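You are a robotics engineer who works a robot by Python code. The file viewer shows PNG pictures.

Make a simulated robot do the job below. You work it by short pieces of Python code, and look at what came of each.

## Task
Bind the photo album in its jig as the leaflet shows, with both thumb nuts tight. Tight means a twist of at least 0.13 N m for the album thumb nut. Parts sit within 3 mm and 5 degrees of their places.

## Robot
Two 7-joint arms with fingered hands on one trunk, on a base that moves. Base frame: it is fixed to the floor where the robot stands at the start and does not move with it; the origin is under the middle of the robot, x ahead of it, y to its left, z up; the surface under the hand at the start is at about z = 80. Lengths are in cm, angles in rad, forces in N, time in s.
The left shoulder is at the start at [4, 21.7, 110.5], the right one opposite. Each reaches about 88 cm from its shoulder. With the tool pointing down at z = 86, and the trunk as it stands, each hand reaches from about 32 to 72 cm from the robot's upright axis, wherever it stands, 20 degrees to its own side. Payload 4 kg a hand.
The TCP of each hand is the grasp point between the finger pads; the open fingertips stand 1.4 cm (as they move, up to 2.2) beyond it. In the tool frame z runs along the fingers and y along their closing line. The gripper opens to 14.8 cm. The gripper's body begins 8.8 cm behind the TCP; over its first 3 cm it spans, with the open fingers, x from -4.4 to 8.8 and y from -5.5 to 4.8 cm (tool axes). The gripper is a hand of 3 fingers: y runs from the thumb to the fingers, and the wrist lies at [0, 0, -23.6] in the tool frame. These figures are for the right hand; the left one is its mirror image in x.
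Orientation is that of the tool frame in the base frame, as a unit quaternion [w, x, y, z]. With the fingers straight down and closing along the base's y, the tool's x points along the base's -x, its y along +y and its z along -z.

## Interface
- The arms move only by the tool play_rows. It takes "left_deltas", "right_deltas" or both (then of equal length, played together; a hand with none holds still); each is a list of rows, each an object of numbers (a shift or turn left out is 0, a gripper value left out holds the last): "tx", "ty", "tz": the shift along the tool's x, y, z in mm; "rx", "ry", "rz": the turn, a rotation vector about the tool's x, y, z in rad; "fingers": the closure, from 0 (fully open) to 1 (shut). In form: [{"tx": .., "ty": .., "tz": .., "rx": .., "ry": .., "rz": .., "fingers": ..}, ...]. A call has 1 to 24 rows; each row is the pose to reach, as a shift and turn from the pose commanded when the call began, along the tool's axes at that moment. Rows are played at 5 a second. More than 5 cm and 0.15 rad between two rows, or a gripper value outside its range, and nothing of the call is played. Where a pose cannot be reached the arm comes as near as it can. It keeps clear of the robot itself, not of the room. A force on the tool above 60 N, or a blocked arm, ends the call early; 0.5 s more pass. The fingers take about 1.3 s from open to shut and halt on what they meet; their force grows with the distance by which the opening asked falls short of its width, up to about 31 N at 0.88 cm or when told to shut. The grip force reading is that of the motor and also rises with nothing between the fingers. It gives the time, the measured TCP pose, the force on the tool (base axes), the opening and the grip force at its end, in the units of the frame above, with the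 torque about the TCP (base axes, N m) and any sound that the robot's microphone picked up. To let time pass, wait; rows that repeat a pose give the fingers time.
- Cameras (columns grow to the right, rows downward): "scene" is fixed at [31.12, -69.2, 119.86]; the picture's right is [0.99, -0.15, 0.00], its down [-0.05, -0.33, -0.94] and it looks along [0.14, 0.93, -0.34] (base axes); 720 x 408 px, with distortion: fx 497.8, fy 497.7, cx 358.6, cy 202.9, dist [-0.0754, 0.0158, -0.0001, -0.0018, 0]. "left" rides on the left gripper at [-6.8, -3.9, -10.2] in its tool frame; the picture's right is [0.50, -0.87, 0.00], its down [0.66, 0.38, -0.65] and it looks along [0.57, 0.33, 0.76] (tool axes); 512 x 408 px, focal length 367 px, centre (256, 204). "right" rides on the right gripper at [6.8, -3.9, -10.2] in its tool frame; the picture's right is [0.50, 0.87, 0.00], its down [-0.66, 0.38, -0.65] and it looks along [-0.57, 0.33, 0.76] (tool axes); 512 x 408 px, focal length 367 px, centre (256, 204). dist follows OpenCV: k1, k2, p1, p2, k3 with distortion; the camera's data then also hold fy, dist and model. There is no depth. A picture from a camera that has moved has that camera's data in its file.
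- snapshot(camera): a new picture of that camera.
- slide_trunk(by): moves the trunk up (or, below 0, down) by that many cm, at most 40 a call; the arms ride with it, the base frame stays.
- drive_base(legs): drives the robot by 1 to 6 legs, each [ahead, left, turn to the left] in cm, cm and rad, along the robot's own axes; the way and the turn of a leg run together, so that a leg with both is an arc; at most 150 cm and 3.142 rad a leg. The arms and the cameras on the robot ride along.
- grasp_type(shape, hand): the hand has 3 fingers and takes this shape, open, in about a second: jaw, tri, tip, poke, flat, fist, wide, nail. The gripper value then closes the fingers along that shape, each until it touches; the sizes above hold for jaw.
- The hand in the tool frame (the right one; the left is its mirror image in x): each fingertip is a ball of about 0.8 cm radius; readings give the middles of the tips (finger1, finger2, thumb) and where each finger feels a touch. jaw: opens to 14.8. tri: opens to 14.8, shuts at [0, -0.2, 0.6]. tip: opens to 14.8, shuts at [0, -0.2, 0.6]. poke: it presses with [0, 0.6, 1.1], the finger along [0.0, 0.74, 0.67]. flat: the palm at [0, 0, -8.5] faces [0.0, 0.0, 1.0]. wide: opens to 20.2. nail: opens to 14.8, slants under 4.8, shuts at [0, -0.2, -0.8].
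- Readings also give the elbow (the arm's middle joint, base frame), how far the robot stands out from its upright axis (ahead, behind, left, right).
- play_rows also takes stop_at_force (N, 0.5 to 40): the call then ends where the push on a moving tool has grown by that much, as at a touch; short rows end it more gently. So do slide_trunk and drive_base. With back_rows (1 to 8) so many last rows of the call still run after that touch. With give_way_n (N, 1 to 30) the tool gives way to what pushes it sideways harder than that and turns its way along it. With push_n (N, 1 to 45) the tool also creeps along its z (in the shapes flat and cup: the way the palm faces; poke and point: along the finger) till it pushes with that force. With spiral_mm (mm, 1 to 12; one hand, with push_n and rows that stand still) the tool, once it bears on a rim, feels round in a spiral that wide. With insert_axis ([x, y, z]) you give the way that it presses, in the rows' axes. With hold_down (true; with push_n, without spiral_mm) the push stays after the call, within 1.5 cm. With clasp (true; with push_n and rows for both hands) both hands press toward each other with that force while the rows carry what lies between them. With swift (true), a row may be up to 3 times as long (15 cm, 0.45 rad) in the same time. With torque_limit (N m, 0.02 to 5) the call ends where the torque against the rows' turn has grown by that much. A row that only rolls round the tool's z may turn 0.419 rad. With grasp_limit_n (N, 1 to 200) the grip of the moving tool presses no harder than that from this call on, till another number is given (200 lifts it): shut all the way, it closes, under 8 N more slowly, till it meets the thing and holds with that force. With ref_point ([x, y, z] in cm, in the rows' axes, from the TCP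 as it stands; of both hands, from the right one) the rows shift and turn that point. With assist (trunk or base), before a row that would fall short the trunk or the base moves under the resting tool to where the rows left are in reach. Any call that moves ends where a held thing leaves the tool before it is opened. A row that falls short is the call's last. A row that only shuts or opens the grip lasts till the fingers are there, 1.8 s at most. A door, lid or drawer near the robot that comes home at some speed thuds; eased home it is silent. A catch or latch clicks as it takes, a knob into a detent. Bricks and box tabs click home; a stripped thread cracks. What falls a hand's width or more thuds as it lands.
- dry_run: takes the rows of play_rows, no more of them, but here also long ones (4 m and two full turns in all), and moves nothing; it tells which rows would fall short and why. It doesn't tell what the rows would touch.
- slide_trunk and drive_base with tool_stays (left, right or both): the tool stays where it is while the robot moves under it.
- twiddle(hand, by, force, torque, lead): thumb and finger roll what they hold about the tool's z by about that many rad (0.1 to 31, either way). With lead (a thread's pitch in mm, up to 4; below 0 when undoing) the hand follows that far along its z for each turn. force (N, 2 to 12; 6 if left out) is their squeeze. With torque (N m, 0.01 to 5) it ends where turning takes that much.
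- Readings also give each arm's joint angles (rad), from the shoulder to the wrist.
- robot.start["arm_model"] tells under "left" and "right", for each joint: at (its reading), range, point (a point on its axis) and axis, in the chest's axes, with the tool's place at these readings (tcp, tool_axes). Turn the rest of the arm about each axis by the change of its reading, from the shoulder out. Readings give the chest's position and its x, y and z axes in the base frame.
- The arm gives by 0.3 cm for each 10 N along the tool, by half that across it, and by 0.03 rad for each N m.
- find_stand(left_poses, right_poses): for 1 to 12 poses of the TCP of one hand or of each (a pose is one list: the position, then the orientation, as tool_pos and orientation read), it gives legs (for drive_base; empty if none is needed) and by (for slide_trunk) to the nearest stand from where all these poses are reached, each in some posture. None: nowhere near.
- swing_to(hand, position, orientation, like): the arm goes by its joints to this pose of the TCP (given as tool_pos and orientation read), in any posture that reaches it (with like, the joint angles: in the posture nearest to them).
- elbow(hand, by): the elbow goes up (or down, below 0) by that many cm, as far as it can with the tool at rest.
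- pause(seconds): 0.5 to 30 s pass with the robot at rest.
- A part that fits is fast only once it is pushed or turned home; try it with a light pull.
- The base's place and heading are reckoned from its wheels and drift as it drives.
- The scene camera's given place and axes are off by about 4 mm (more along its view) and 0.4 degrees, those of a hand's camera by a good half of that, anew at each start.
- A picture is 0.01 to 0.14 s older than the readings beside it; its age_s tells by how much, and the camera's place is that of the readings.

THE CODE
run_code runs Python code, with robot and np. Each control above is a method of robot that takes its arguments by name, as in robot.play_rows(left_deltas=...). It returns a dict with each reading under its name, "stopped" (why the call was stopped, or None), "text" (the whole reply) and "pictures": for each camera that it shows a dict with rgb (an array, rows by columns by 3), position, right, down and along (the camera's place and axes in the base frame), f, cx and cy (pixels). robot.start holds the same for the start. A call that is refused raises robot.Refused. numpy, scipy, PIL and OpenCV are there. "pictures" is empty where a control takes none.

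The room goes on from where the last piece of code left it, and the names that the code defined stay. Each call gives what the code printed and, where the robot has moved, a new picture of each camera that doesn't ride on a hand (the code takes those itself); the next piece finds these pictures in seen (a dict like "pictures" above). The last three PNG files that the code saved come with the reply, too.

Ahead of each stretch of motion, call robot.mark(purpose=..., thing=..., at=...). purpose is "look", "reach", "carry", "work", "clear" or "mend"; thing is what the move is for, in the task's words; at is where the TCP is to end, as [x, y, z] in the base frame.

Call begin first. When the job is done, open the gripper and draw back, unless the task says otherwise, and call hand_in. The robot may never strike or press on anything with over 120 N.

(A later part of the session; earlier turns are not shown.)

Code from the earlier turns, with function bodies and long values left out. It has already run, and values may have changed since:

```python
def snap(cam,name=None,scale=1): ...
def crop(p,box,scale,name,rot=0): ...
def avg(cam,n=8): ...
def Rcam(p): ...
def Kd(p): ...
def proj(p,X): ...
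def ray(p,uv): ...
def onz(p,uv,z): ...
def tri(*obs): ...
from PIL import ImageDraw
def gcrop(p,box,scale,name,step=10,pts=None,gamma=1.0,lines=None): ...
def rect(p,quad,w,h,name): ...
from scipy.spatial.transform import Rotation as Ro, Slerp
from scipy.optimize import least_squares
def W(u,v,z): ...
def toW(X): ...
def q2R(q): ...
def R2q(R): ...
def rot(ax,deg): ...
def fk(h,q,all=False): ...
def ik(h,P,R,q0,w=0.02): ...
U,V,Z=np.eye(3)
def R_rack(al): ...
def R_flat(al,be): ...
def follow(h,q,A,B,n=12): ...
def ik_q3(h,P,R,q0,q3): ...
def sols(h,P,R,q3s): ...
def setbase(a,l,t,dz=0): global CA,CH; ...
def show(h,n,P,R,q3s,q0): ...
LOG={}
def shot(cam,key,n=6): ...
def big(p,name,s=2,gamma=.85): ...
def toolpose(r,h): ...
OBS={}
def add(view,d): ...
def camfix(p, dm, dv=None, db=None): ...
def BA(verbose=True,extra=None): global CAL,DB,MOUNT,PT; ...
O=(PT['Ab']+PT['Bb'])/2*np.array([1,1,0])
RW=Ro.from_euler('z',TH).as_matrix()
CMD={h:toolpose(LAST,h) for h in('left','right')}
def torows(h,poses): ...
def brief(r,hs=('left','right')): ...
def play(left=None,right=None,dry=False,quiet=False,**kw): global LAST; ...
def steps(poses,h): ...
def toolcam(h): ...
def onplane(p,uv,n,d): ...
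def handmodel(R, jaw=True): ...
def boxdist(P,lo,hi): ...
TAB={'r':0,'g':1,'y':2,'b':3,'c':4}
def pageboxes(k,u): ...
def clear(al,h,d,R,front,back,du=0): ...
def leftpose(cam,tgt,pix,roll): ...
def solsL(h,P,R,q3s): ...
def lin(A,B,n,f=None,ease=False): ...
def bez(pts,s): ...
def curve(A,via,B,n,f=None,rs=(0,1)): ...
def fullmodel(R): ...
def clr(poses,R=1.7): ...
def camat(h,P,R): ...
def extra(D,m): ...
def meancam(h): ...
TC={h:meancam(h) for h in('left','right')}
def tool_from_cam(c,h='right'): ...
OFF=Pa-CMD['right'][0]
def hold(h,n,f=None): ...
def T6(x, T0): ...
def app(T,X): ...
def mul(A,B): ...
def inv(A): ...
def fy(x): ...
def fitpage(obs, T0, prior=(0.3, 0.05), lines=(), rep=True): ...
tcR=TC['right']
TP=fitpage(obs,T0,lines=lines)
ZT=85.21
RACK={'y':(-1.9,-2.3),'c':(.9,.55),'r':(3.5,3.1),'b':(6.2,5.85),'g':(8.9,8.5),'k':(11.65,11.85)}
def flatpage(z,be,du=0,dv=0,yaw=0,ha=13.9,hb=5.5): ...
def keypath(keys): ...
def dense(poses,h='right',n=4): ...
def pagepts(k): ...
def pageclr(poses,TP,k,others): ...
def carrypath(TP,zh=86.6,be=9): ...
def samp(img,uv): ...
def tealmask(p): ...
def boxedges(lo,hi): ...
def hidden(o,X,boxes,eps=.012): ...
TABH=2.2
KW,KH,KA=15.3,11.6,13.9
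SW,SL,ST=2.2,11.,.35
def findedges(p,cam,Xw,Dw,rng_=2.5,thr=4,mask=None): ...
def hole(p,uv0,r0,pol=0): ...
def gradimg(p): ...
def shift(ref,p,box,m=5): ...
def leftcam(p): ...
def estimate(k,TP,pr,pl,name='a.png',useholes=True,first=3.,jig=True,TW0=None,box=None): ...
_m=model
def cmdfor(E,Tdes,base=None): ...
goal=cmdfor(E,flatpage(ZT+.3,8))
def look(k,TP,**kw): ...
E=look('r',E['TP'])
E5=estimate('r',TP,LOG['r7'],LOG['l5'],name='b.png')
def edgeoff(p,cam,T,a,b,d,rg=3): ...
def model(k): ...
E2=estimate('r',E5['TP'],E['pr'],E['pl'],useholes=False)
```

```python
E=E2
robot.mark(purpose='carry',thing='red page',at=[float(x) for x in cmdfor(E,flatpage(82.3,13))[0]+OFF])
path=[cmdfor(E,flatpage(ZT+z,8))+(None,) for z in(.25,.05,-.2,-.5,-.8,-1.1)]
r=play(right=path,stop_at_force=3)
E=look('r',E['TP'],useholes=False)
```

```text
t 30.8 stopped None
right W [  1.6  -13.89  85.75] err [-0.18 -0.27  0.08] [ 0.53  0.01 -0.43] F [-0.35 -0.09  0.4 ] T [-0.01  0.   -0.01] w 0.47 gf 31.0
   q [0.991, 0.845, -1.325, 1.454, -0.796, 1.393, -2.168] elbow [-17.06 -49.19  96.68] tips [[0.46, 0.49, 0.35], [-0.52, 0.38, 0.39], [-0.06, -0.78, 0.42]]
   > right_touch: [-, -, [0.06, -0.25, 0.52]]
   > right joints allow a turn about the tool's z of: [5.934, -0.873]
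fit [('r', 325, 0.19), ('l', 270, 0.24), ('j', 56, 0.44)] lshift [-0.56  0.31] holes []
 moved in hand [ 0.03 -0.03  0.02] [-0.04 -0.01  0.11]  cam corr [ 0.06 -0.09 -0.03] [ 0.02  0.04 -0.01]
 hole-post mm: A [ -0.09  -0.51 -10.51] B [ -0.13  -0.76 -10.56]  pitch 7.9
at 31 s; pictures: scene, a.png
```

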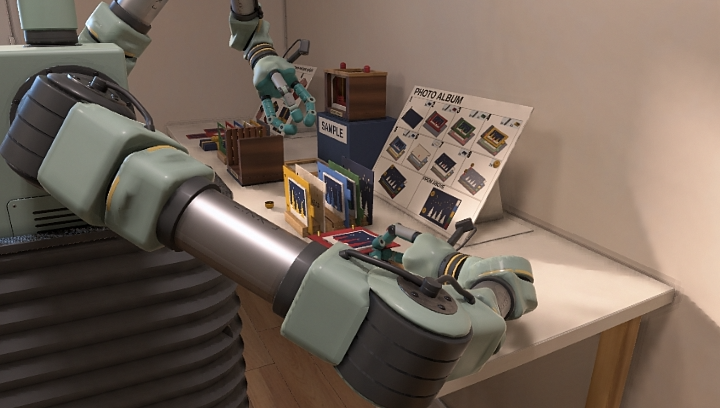

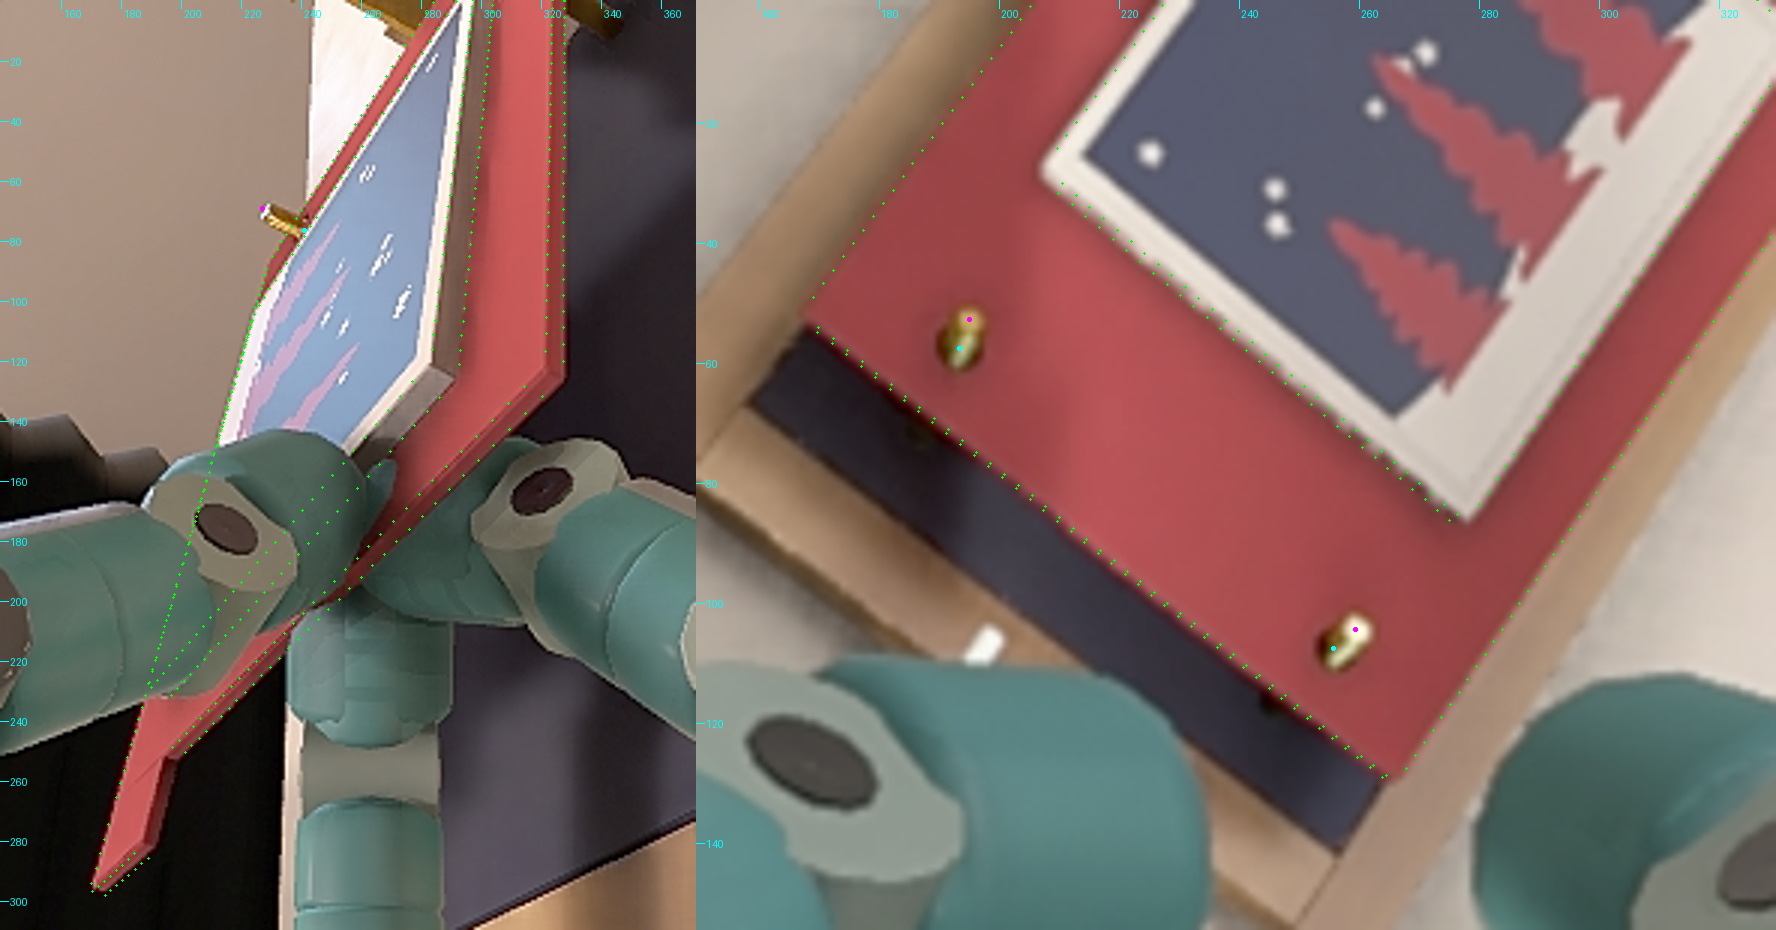

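```python
path=[cmdfor(E,flatpage(z,be,dv=-.02))+(None,) for z,be in((83.7,9),(83.2,10.3),(82.7,11.6),(82.3,13))]
print(clr([(p[0]+OFF,p[1]) for p in path],1.0))
r=play(right=path,stop_at_force=4)
if not r['stopped']:
    P0,R0=CMD['right'];d=lambda *a:P0+RW@np.array(a,float);pit=lambda a:rot(RW@U,-a)@R0
    path=[(P0,R0,.86),(d(0,-.3,-.5),pit(3),.86),(d(0,-.8,-1.0),pit(7),.86),(d(0,-1.6,-1.2),pit(11),.86),(d(0,-2.8,-.8),pit(15),.86)]
    print(clr([(p[0]+OFF,p[1]) for p in path],1.85))
    robot.mark(purpose='clear',thing='red page',at=[float(x) for x in path[-1][0]+OFF])
    r=play(right=path)
a=shot('right','r8');b=shot('left','l6');big(a,'a.png');gcrop(b,(130,0,380,175),5,'b.png',gamma=.7)
```

```text
[[11.75  1.51  1.05  2.61]
 [11.72  1.4   1.    2.49]
 [11.68  1.28  0.94  2.38]
 [11.63  1.29  1.02  2.39]]
t 32.0 stopped None
right W [  1.67 -13.61  85.18] err [-0.16 -0.22  0.18] [ 0.06 -0.2  -0.1 ] F [1.46 0.56 0.1 ] T [-0.02  0.02  0.03] w 0.47 gf 30.9
   q [1.042, 0.846, -1.363, 1.48, -0.859, 1.353, -2.077] elbow [-16.45 -48.77  97.85] tips [[0.46, 0.49, 0.35], [-0.52, 0.38, 0.39], [0.04, -0.75, 0.36]]
   > right_touch: [-, -, [-0.1, -0.36, 0.55]]
   > right joints allow a turn about the tool's z of: [5.76, -1.047]
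[[11.54  1.12  0.86  2.22]
 [11.69  0.77  0.53  1.87]
 [12.04  0.35  0.31  1.45]
 [12.73  0.25  0.39  1.35]
 [13.83  0.73  0.78  1.83]]
t 34.4 stopped None
right W [  1.74 -16.34  84.37] err [-0.09 -0.15  0.17] [ 0.15  0.01 -0.16] F [-0.38  0.13  0.5 ] T [ 0.03  0.03 -0.02] w 2.05 gf 0.1
   q [1.187, 0.906, -1.463, 1.557, -1.042, 1.332, -1.855] elbow [-16.76 -50.82 101.38] tips [[1.63, 0.81, 0.58], [-1.43, 0.96, 0.56], [-0.01, -1.89, 0.67]]
   > right joints allow a turn about the tool's z of: [5.411, -1.222]
at 34 s; pictures: scene, a.png, b.png
```

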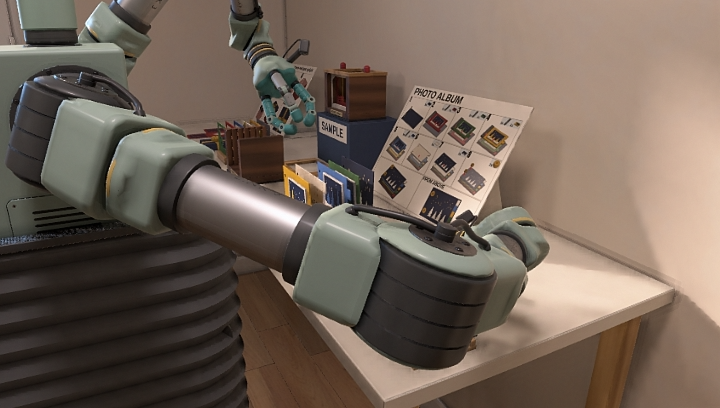

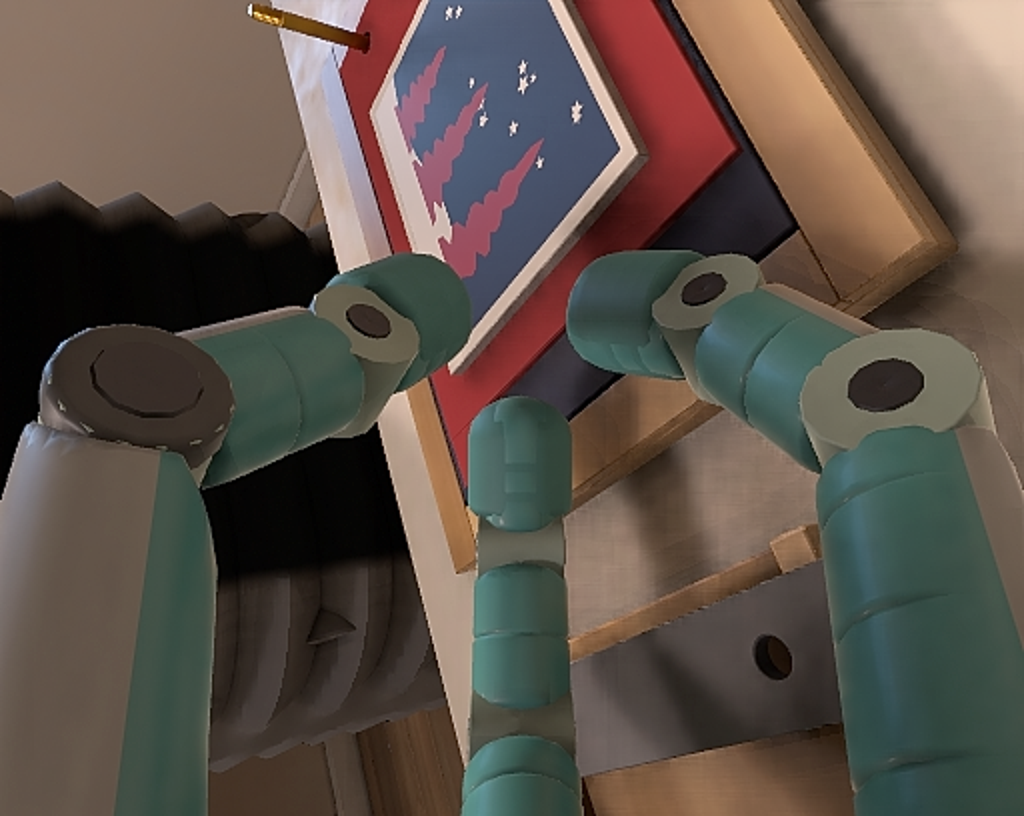

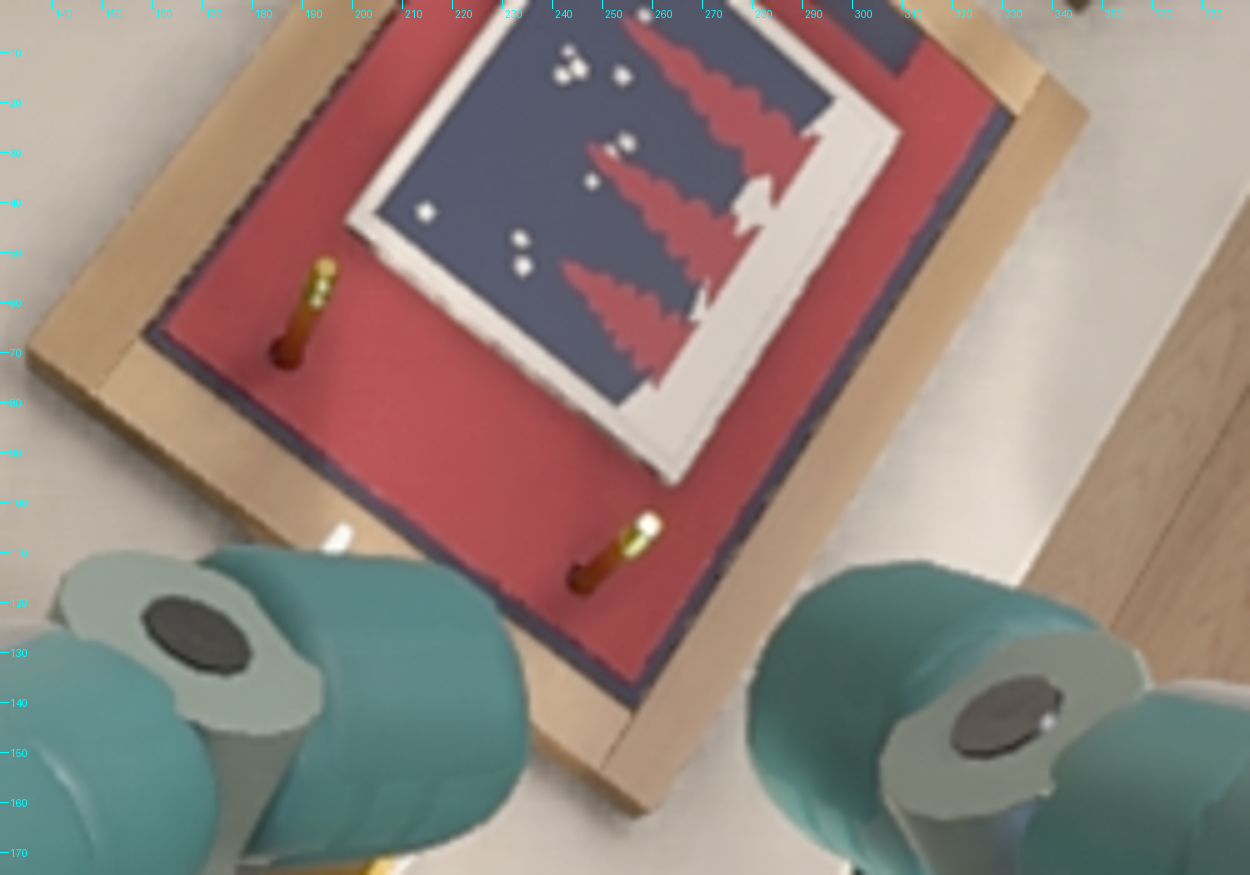

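```python
c=CAL['r0']
for n,uv in(('s1 end',(104.5,104.9)),('s1 end',(127.9,109.1)),('s1 side',(98,0)),('s1 side',(126.2,0)),('s2 end',(57.7,96.1)),('s2 end',(82.7,100.3)),('s2 side',(42.8,0)),('s3 side',(15,0))):print(n,toW(onz(c,uv,81.98)))
for n,uv in(('rail',(92,86)),('rail',(92,93.5))):print(n,toW(onz(c,uv,81.63)))
SP={}
for i in'1234':
    a=toW(onz(CAL['s0'],OBS[('s0','s%sn'%i)],81.98));b=toW(onz(CAL['s0'],OBS[('s0','s%sf'%i)],81.98));SP[i]=(a+b)/2;print(i,a,b)
def Rdown(yaw=0): return RW@rot(Z,yaw)@np.c_[U,-V,-Z]
def c_of_R(R): return 1-(R-.7)/7.5
hover=(W(-1.2,-21.75-.55,81.8+.6+3.5)-OFF,Rdown(-.3))
P0,R0=CMD['right']
path=curve((P0,R0),[P0+RW@np.array([-.5,-3,3.5])],hover,10,c_of_R(2.95),(0,.92))
print(steps(path,'right'),clr([(p[0]+OFF,p[1]) for p in dense(path)],2.95).min(0))
r=play(right=path,dry=True)
if 'every row' in r['text']:
    robot.mark(purpose='reach',thing='spacer strip',at=[float(x) for x in W(-1.2,-22.3,82.4)])
    r=play(right=path)
    a=shot('right','r9');big(a,'a.png')
```

```text
s1 end [  4.3  -22.85  81.98]
s1 end [  4.3  -20.67  81.98]
s1 side [ -4.82 -22.77  81.98]
s1 side [ -5.26 -20.58  81.98]
s2 end [  4.26 -27.09  81.98]
s2 end [  4.23 -24.84  81.98]
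s2 side [ -3.95 -27.07  81.98]
s3 side [ -3.51 -29.24  81.98]
rail [  2.78 -23.98  81.63]
rail [  3.54 -24.05  81.63]
1 [ -4.65 -21.7   81.98] [  2.32 -21.76  81.98]
2 [ -4.7  -25.9   81.98] [  2.27 -25.98  81.98]
3 [ -5.59 -30.3   81.98] [  1.43 -30.33  81.98]
4 [ -4.65 -34.3   81.98] [  2.28 -34.36  81.98]
(np.float64(0.8886658541810989), 0.12049438100354654) [13.49  0.33  0.45  1.43]
every row is in reach
right fingertips at the last pose, as now bent (base frame): [[48.3, -5.8, 85.3], [45.3, -6.8, 85.2], [45.9, -3.7, 85.3]]
t 37.6 stopped None
right W [ -1.17 -22.22  85.85] err [-0.1  -0.13  0.1 ] [ 0.11 -0.02  0.02] F [-0.32  0.   -0.3 ] T [0.   0.01 0.01] w 4.44 gf 0.1
   q [1.801, 0.771, -1.913, 2.103, -1.995, 1.587, -0.742] elbow [-12.42 -47.46 115.94] tips [[2.59, 1.49, 0.63], [-2.56, 1.5, 0.56], [0.02, -2.97, 0.59]]
   > right joints allow a turn about the tool's z of: [4.363, -2.269]
at 38 s; pictures: scene, a.png
```

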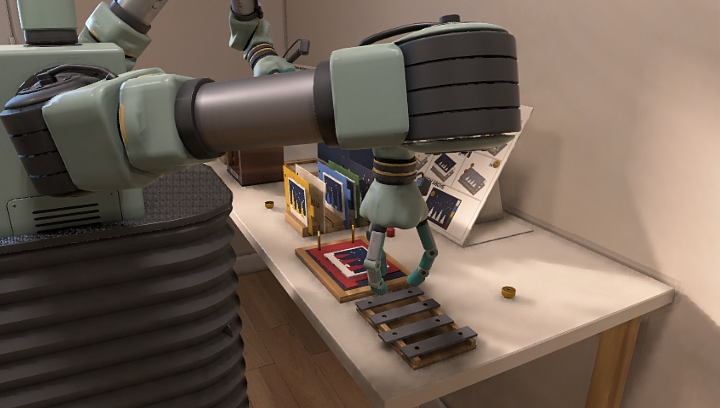

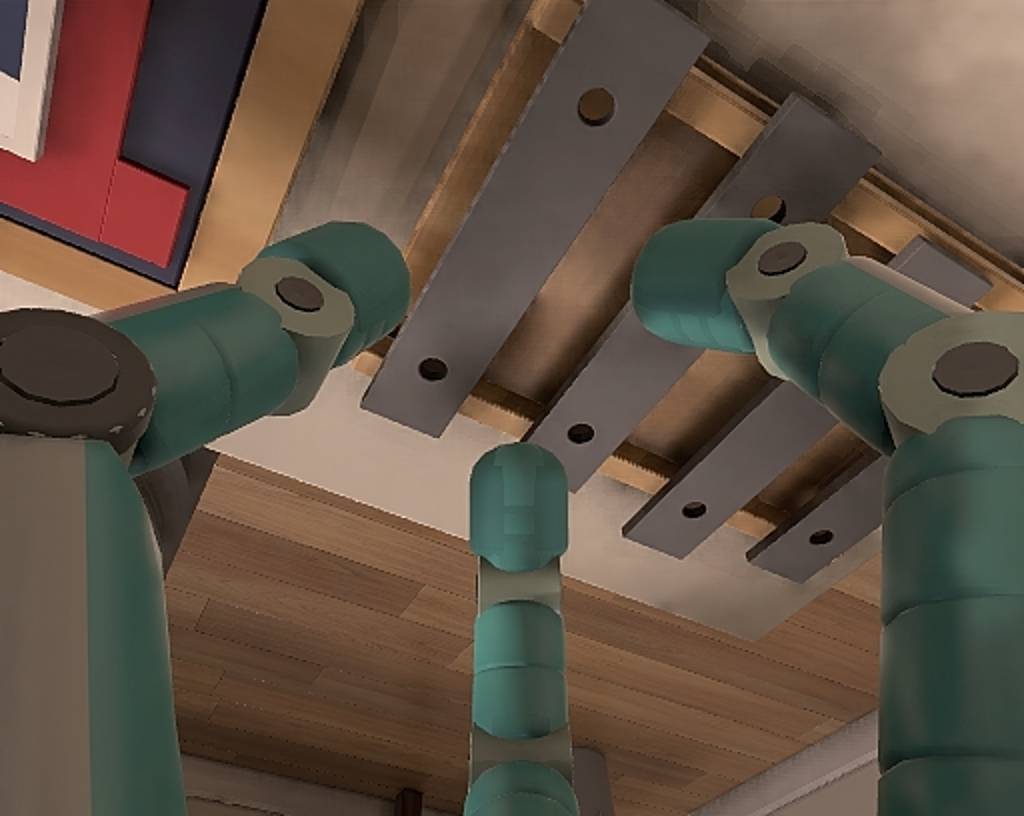

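```python
def holeE(p,cam,X,r=.33,n_=None,rg=2.5):
    # centre of a round hole whose top rim lies near X (plane normal n_)
    n_=Z if n_ is None else n_;e1=np.cross(n_,[1,0,0]);e1/=np.linalg.norm(e1);e2=np.cross(n_,e1)
    a=np.linspace(0,2*np.pi,40,endpoint=False);Dr=np.cos(a)[:,None]*e1+np.sin(a)[:,None]*e2;Dt=-np.sin(a)[:,None]*e1+np.cos(a)[:,None]*e2
    x=np.array([0,0,r])
    for it in range(3):
        ok,uv,n=findedges(p,cam,X+x[0]*e1+x[1]*e2+Dr*x[2],Dt,rg if it==0 else 1.5,thr=3)
        x=least_squares(lambda x:((proj(cam,X+x[0]*e1+x[1]*e2+Dr*x[2])-uv)*n).sum(1)[ok],x,loss='soft_l1',f_scale=.3).x
    Xc=X+x[0]*e1+x[1]*e2
    return Xc,x[2],proj(cam,Xc)[0]
p=LOG['r9'];c=camfix(p,MOUNT['right'])
for k,uv in{'s1f':(297.5,52.5),'s1n':(216,184),'s2n':(290,216),'s3n':(346.5,254.5),'s4n':(410,268)}.items():
    X,r_,uv2=holeE(p,c,onz(c,uv,81.98));print(k,toW(X),round(r_,3),uv2);add('r9',{k:uv2})
add('r9',{'iNR':(89.5,143.3)})
BA(extra=extra,verbose=False)
for k in('s1f','s1n','s2n','s3n','s4n','At','Bt','iNR'):print(k,toW(PT[k]))
c=CAL['r9'];zs=PT['s1f'][2]
for n,uv,z in(('s1 corner',(180.5,203.5),zs),('s1 corner',(219,218),zs),('s1 corner',(355,19),zs),('s2 corner',(396,46),zs),('s2 corner',(439.5,75),zs),('rail far in',(350,66),zs-.35),('rail near in',(250,204),zs-.35),('rail near out',(245,211),zs-.35)):print(n,toW(onz(c,uv,z)))
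Pa,Ra=tool_from_cam(c);print(toW(Pa),RW.T@(Pa-CMD['right'][0]),RW.T@OFF)
gcrop(p,(170,140,330,260),8,'a.png',gamma=.6)
```

```text
s1f [  2.47 -21.91  81.98] 0.341 [297.57  53.31]
s1n [ -4.47 -21.9   81.98] 0.334 [215.98 184.41]
s2n [ -4.49 -26.07  81.98] 0.331 [289.92 216.44]
s3n [ -5.38 -30.43  81.98] 0.324 [346.62 254.59]
s4n [ -4.51 -34.41  81.98] 0.319 [410.17 268.3 ]
l0 rms 0.41 {'cH': [0.1, 1.1]}
l2 rms 0.23 {}
r0 rms 0.3 {'Bt': [0.3, 1.4]}
r1 rms 0.26 {}
r2 rms 0.29 {}
r3 rms 0.18 {}
r9 rms 0.1 {}
s0 rms 0.23 {}
s1f [  2.37 -21.88  81.89]
s1n [ -4.67 -21.85  81.9 ]
s2n [ -4.68 -26.07  81.91]
s3n [ -5.57 -30.48  81.91]
s4n [ -4.67 -34.49  81.93]
At [-3.62 -0.2  85.15]
Bt [ 3.4  -0.22 85.15]
iNR [ -5.94 -15.89  81.13]
s1 corner [ -6.65 -20.82  81.89]
s1 corner [ -6.59 -22.93  81.89]
s1 corner [  4.34 -22.98  81.89]
s2 corner [  4.36 -24.88  81.89]
s2 corner [  4.38 -27.11  81.89]
rail far in [  2.89 -24.01  81.54]
rail near in [ -5.23 -24.02  81.54]
rail near out [ -5.78 -24.02  81.54]
[ -1.31 -22.31  85.88] [-0.24 -0.22  0.13] [-0.13 -0.2   0.15]
at 38 s; pictures: a.png
```

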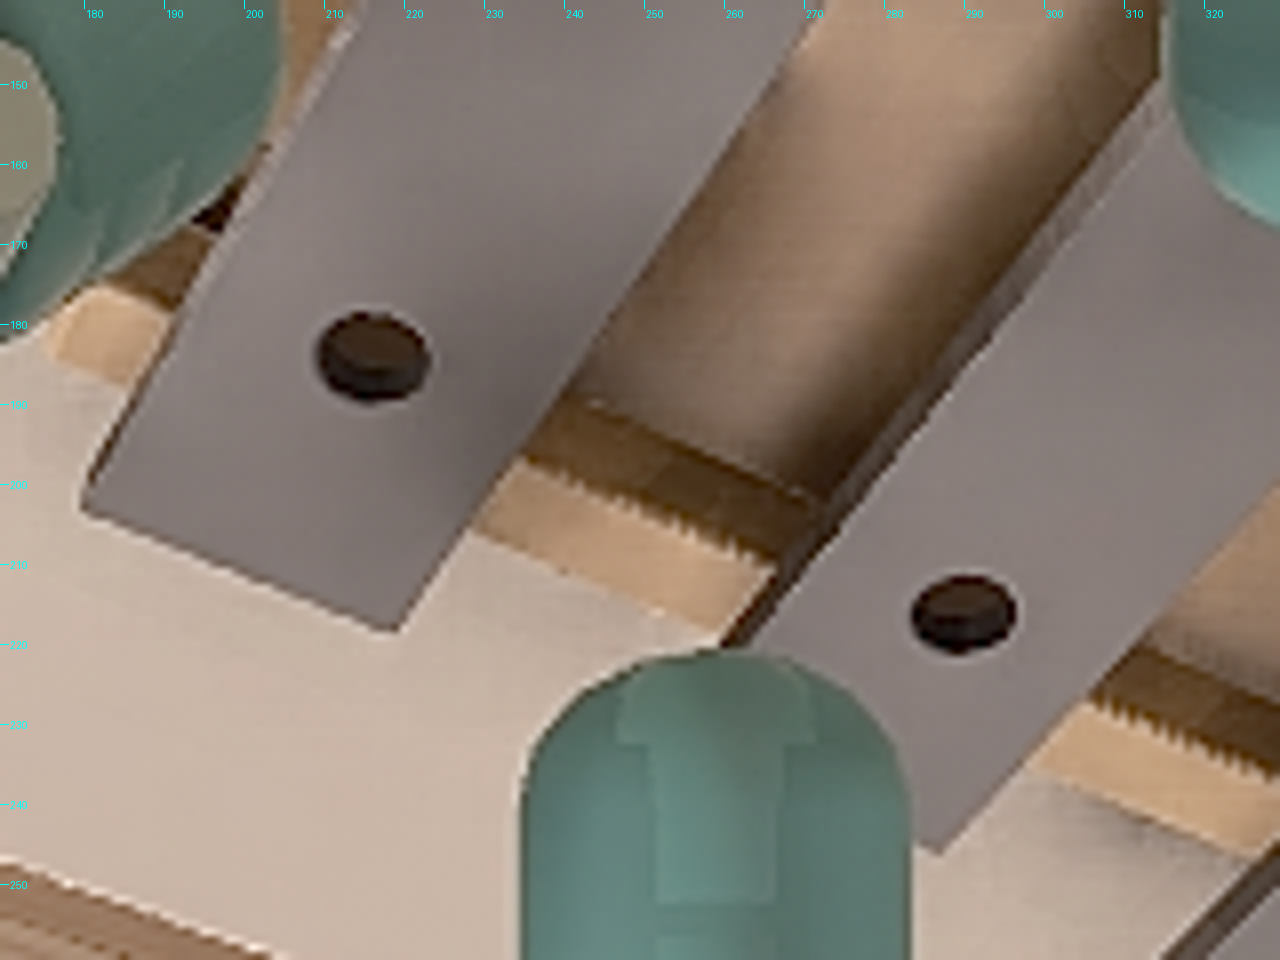

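```python
p=LOG['r9'];c=CAL['r9']
def onW(c,uv,ax,val):
    n=RW[:,ax];return toW(onplane(c,uv,n,n@O+val))
top=toW(onz(c,(278,196),81.9));print('s2 top edge',top)
for z in(81.55,81.6):
    t=toW(onz(c,(253.5,204),z));print('rail top',t,'rail foot',onW(c,(258,195.3),0,t[0]))
Ts=(W(-1.15,-26.07,81.9),RW@np.c_[V,U,-Z])
print('s2 top edge',edgeoff(p,c,Ts,(1.1,-3,0),(1.1,0,0),(1,0,0),1.5))
a=np.array([onplane(c,(x,y),RW[:,1],RW[:,1]@O-24.96) for x,y in((281,194.2),(279,191.8),(277.6,191))]);print(toW(a))
gcrop(p,(255,165,305,215),20,'a.png',gamma=.6,step=5)
gcrop(LOG['r8'],(330,290,430,400),9,'b.png',gamma=.6)
```

```text
s2 top edge [ -3.82 -24.82  81.9 ]
rail top [ -5.13 -24.17  81.55] rail foot [ -5.13 -24.44  80.68]
rail top [ -5.09 -24.15  81.6 ] rail foot [ -5.09 -24.42  80.73]
s2 top edge (np.float64(-0.026), np.int64(30))
[[ -3.75 -24.96  81.76]
 [ -3.9  -24.96  81.4 ]
 [ -4.02 -24.96  81.2 ]]
at 38 s; pictures: a.png, b.png
```

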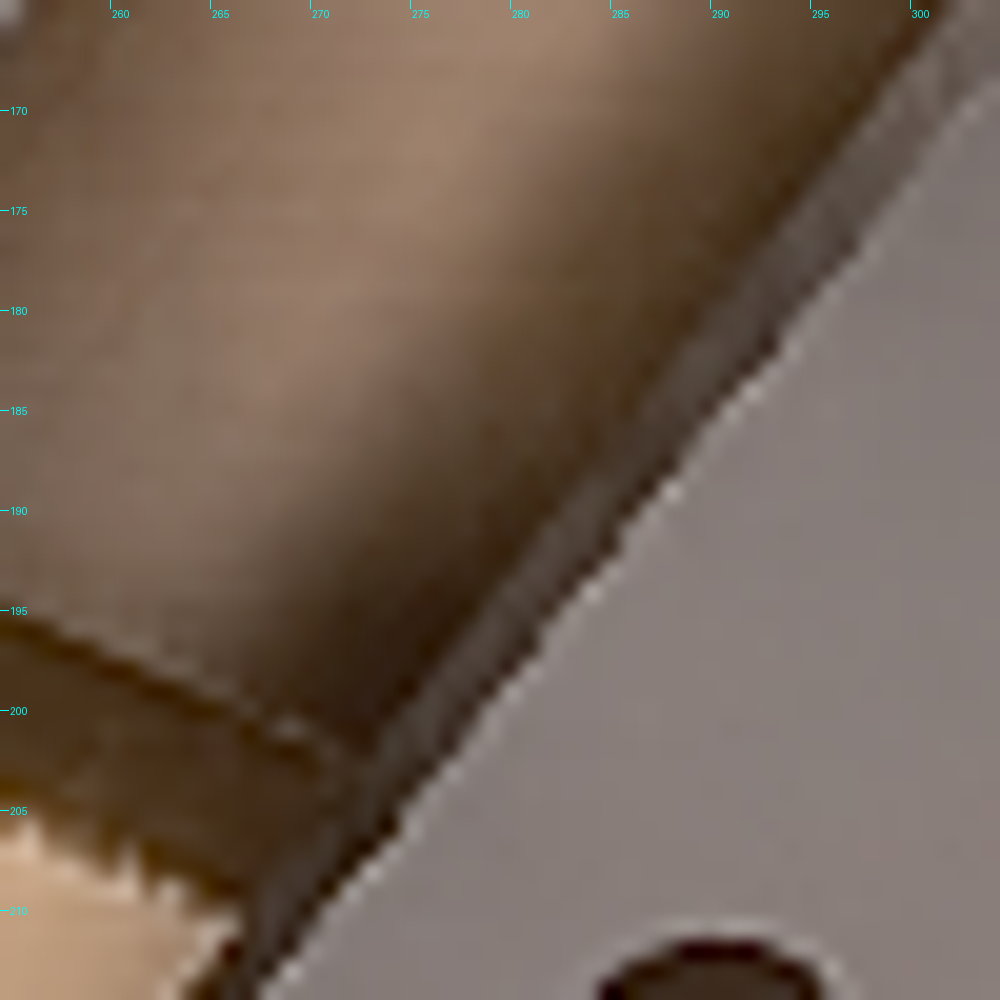

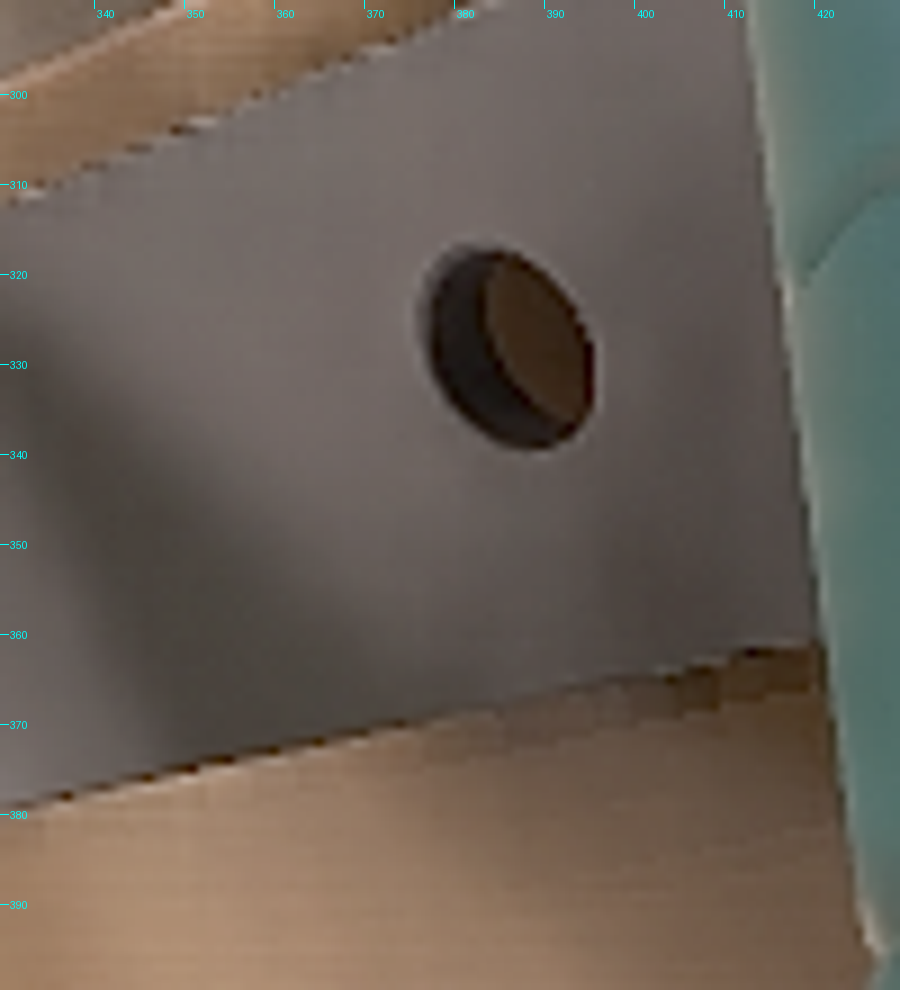

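```python
OFF=Pa-CMD['right'][0]
def spacer_down(u,v,yaw=0,gap=True):
    R=Rdown(yaw);f=c_of_R(2.8);v0=v-1.1-1.0+1.55
    pts=[(u,v0,84.6),(u,v0,83.6),(u,v0+.02,83.05),(u,v0+.08,82.7),(u,v0+.14,82.43)]
    return [(W(*q)-OFF,R,f) for q in pts]
r=play(right=spacer_down(-1.15,-21.87,-.25),stop_at_force=3)
a=shot('right','r10');big(a,'a.png')
if not r['stopped']:
    r=play(right=hold('right',2,1.0),grasp_limit_n=10)
    a=shot('right','r11');big(a,'b.png')
```

```text
t 39.6 stopped None
right W [ -1.19 -22.15  82.46] err [-0.28 -0.09  0.16] [ 0.11 -0.02 -0.03] F [-0.22 -0.66 -0.2 ] T [-0.02 -0.    0.02] w 4.07 gf 0.1
   q [1.726, 0.761, -1.936, 2.089, -2.056, 1.534, -0.707] elbow [-11.36 -47.25 113.86] tips [[2.57, 1.4, 0.61], [-2.48, 1.41, 0.53], [-0.05, -2.92, 0.64]]
   > right joints allow a turn about the tool's z of: [4.363, -2.443]
t 41.0 stopped None
right W [ -1.19 -22.15  82.47] err [-0.28 -0.09  0.17] [ 0.11 -0.02 -0.03] F [-0.15  0.79  0.8 ] T [0.01 0.02 0.  ] w 2.73 gf 9.7
   q [1.726, 0.761, -1.936, 2.089, -2.056, 1.534, -0.707] elbow [-11.36 -47.25 113.86] tips [[1.04, 0.98, 0.4], [-1.3, 0.84, 0.26], [-0.02, -2.34, 0.61]]
   > left_mean force: [0.16, 0.03, 0.06]
   > right_mean force: [0.24, 0.14, 0.14]
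   > right_touch: [[1.01, 0.43, 0.36], [-1.32, 0.31, 0.29], [-0.04, -1.78, 0.48]]
   > right joints allow a turn about the tool's z of: [4.363, -2.443]
at 41 s; pictures: scene, a.png, b.png
```

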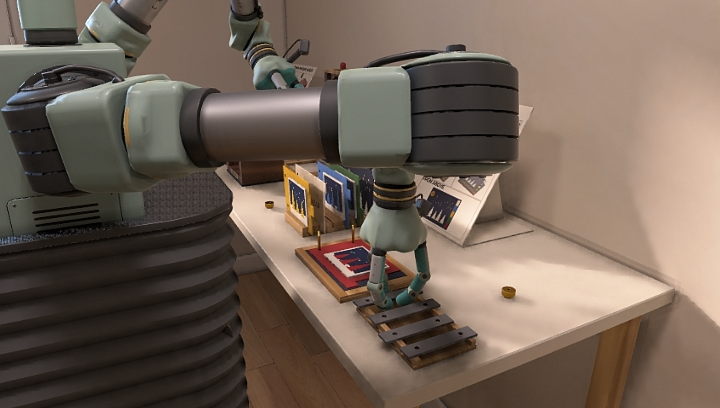

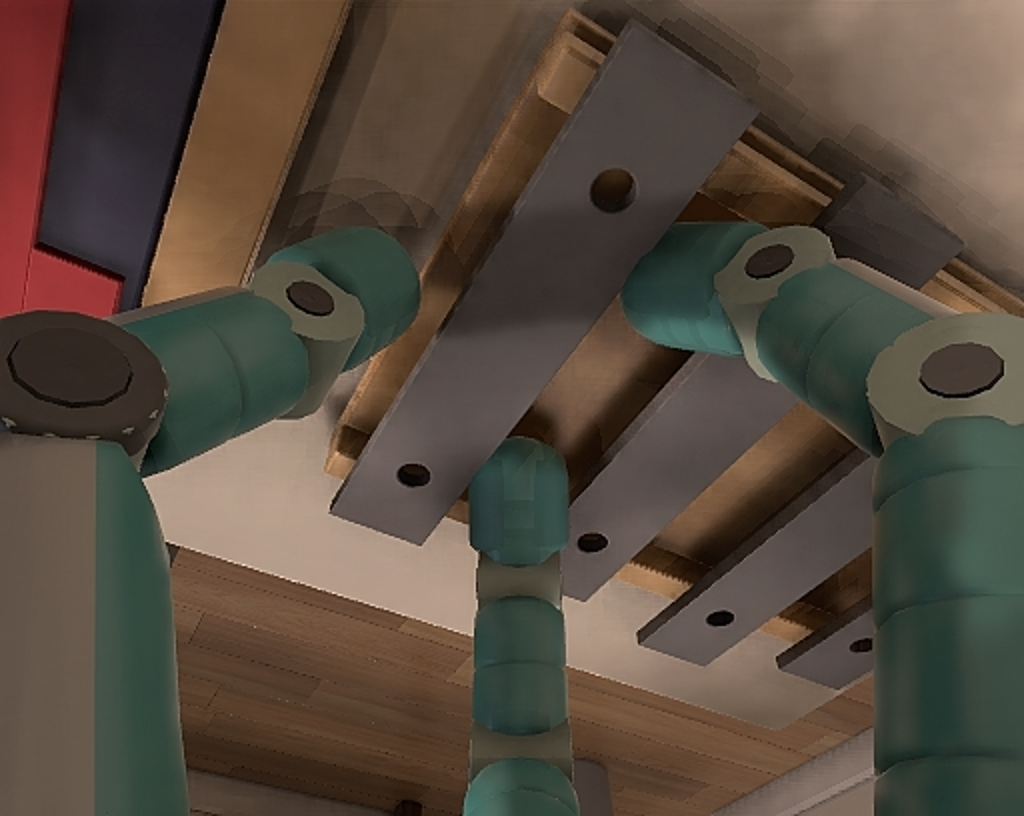

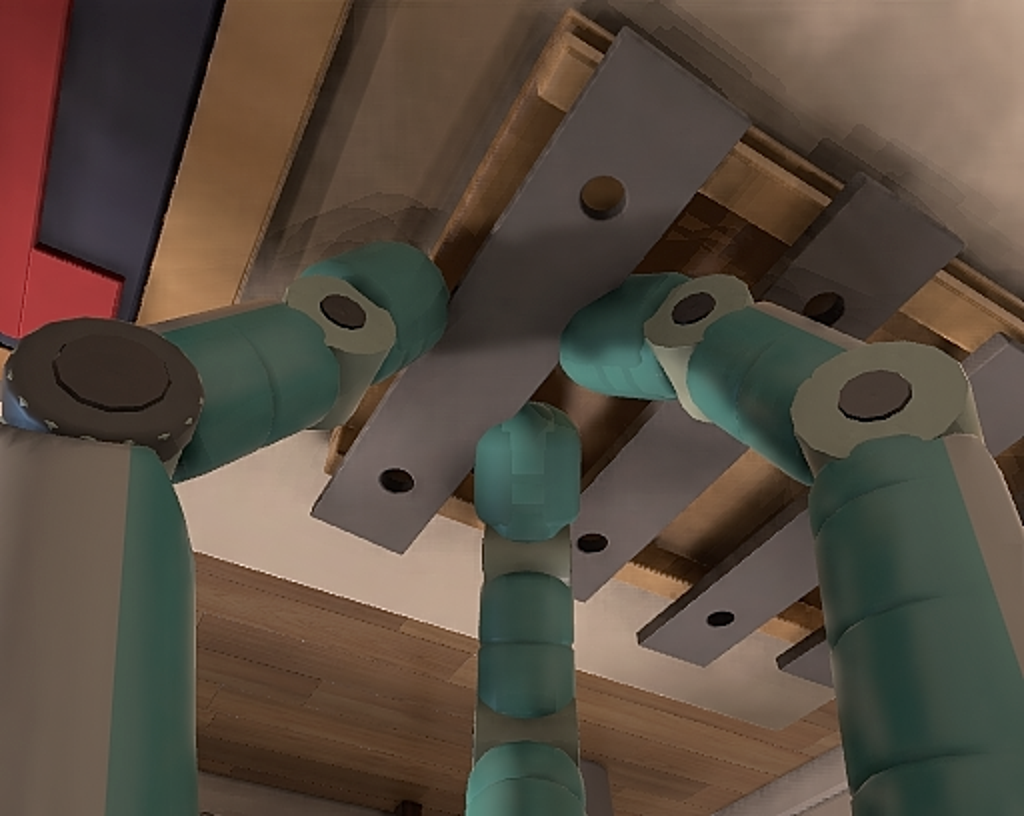

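```python
_model0=model
def model(k):
    M=_model0(k)
    if k=='s':
        a=np.linspace(0,2*np.pi,20,endpoint=False)
        for h in M['H']:
            M['X']=np.r_[M['X'],np.c_[h[0]+.33*np.cos(a),h[1]+.33*np.sin(a),np.full(20,-ST/2)]];M['D']=np.r_[M['D'],np.c_[-np.sin(a),np.cos(a),0*a]]
    return M
def inhand(k,p,TP0,rgs=(5,4,3,2,1.5,1.2),name='a.png',box=(130,0,400,310),prior=(.3,.06)):
    M=model(k);cam=TC['right'];mask=tealmask(p);x=np.zeros(6);cen=np.array([0,7,0]) if k!='s' else np.zeros(3)
    def st(x):
        c=app(TP0,cen);R=Ro.from_rotvec(x[3:]).as_matrix();return (c+R@(TP0[0]-c)+x[:3],R@TP0[1])
    for rg in rgs:
        T=st(x);vis=~hidden(app(inv(T),cam['position']),M['X'],M['B']);X=M['X'][vis]
        ok,uv,n=findedges(p,cam,app(T,X),M['D'][vis]@T[1].T,rg,mask=mask);X,uv,n=X[ok],uv[ok],n[ok]
        def f(x):
            d=((proj(cam,app(st(x),X))-uv)*n).sum(1);f.d=d;return np.r_[d/np.sqrt(np.sqrt(1+(d/.5)**2)),x[:3]/prior[0],x[3:]/prior[1]]
        x=least_squares(f,x,x_scale=np.r_[[.1]*3,[.01]*3]).x
    f(x);T=st(x);print('inhand',len(f.d),np.median(np.abs(f.d)).round(2),'shift',x[:3],np.degrees(x[3:]),'tips in part',app(inv(T),p['last']['right_fingertips']).round(2).tolist())
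    im=gcrop(p,box,3,name,step=20,gamma=.7);d=ImageDraw.Draw(im)
    for u,v in proj(cam,app(T,M['X'][vis])):
        x_,y_=(u-box[0]+.5)*3,(v-box[1]+.5)*3;d.ellipse([x_-1,y_-1,x_+1,y_+1],fill=(0,255,0))
    im.save(name);return T
TS0=(np.array([0,-.65,.55]),np.c_[[0,-1,0],[1,0,0],[0,0,1]].astype(float))
def spacer_init(p,uvf,uvn):
    a,b=[onz(tcR,uv,.35) for uv in(uvf,uvn)]
    o=tcR['position'];k=7/np.linalg.norm(a-b);a=o+(a-o)*k;b=o+(b-o)*k
    e=(a-b)/7;R=np.c_[np.cross(e,Z),e,Z];return ((a+b)/2+Z*ST/2,R)
TS0=spacer_init(LOG['r11'],(301,98.5),(198,240));print(TS0[0])
TS=inhand('s',LOG['r11'],TS0,rgs=(3,2,1.5,1.2));print(TS[0],np.degrees(Ro.from_matrix(TS[1]@np.c_[[0,-1,0],[1,0,0],[0,0,1]].T).as_rotvec()))
```

```text
[ 0.04 -0.74  0.36]
inhand 143 0.18 shift [-0.06  0.06  0.12] [-3.48 -1.06  0.41] tips in part [[-1.63, 1.12, -0.0], [-1.58, -1.22, -0.11], [1.66, -0.05, 0.03]]
[-0.03 -0.68  0.48] [-3.5  -1.01  2.04]
at 41 s; pictures: a.png
```

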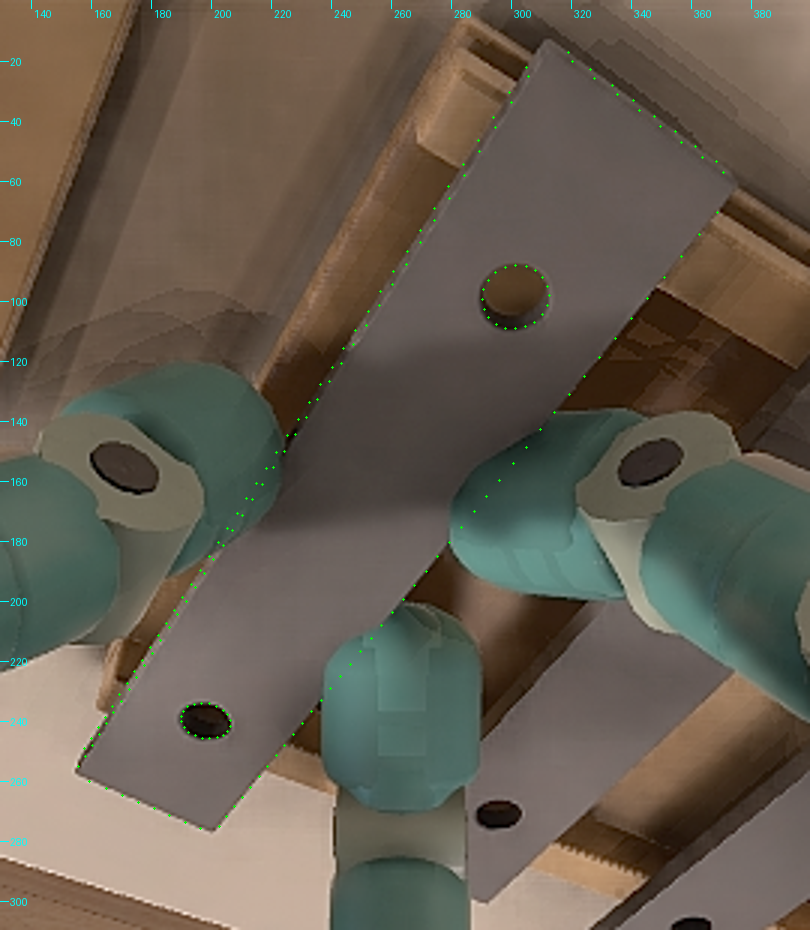

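```python
def rackclr(poses,R,left):
    m=fullmodel(R);out=[]
    for p in poses:
        P=toW(m[:,:3]@p[1].T+p[0]+OFF);d=9
        for k in left:
            u0,u1=RACK[k]
            for lo,hi in pageboxes(k,0):
                uu=u0+(u1-u0)*(lo[2]+hi[2])/22;s=np.array([uu,7.48,81.1]);d=min(d,(boxdist(P,lo+s,hi+s)-m[:,3]).min())
        out.append(d)
    return np.array(out)
def flatsp(z,du=0,dv=0): return flatpage(z,0,du,dv,ha=0,hb=0)
def spacer_carry(TS,z=ZT+1.2):
    P0,R0=CMD['right'];Pe,Re=mul(flatsp(z),inv(TS));Pe=Pe-OFF;w0,we=toW(P0),toW(Pe)
    n=int(np.ceil(abs(we[1]-w0[1])/3.3));mid=lambda s,zz:W(w0[0]+(we[0]-w0[0])*s,w0[1]+(we[1]-w0[1])*s,zz)
    sl=Slerp([0,1],Ro.from_matrix([R0,Re]))
    return keypath([(0,P0,R0),(1,mid(0,w0[2]+1.0),R0),(2,mid(.005,w0[2]+2.6),R0),(3,mid(.07,w0[2]+4.3),R0),(3+n-1,mid(.86,we[2]+.8),sl(.9).as_matrix()),(3+n,mid(.97,we[2]+.4),Re),(4+n,Pe,Re)])
path=spacer_carry(TS);print(steps(path,'right'),len(path),rackclr(path+[mul(flatsp(83.5),inv(TS))],2.8,'ycbgk').round(1))
r=play(right=path,dry=True)
if 'every row' in r['text']:
    robot.mark(purpose='carry',thing='spacer strip',at=[float(x) for x in mul(flatsp(83.0),inv(TS))[0]])
    r=play(right=path)
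    E=look('s',TS,useholes=False,box=(130,0,400,310))
```

```text
(np.float64(3.1997620363011716), 0.011049134634122314) 11 [9.  9.  9.  9.  9.  9.  9.  6.7 4.  1.7 1.1 1.7]
every row is in reach
right fingertips at the last pose, as now bent (base frame): [[42.1, 14.7, 86.4], [39.9, 13.9, 86.5], [40.0, 17.4, 86.4]]
t 44.5 stopped None
right W [ 0.19 -0.69 86.62] err [ 0.03 -0.02 -0.1 ] [ 0.02 -0.25 -0.31] F [ 0.35  0.41 -0.5 ] T [0.02 0.02 0.  ] w 2.63 gf 9.9
   q [1.731, 0.232, -1.77, 1.84, -1.948, 1.566, -0.48] elbow [ -4.19 -29.48 115.74] tips [[1.13, 0.84, 0.43], [-1.58, 0.79, 0.4], [0.05, -2.38, 0.59]]
   > right_touch: [[1.02, 0.23, 0.45], [-1.39, 0.22, 0.37], [0.01, -1.85, 0.64]]
   > right joints allow a turn about the tool's z of: [4.014, -2.443]
fit [('r', 157, 0.4), ('l', 135, 0.24), ('j', 93, 0.27)] lshift [ 0.06 -0.44] holes []
 moved in hand [0.02 0.18 0.04] [-4.31 -1.83 -0.16]  cam corr [-0.1  -0.1   0.06] [ 0.05 -0.08  0.01]
 hole-post mm: A [-0.13  3.08  9.57] B [-0.22  2.76 12.14]  pitch 4.1
at 44 s; pictures: scene, a.png
```

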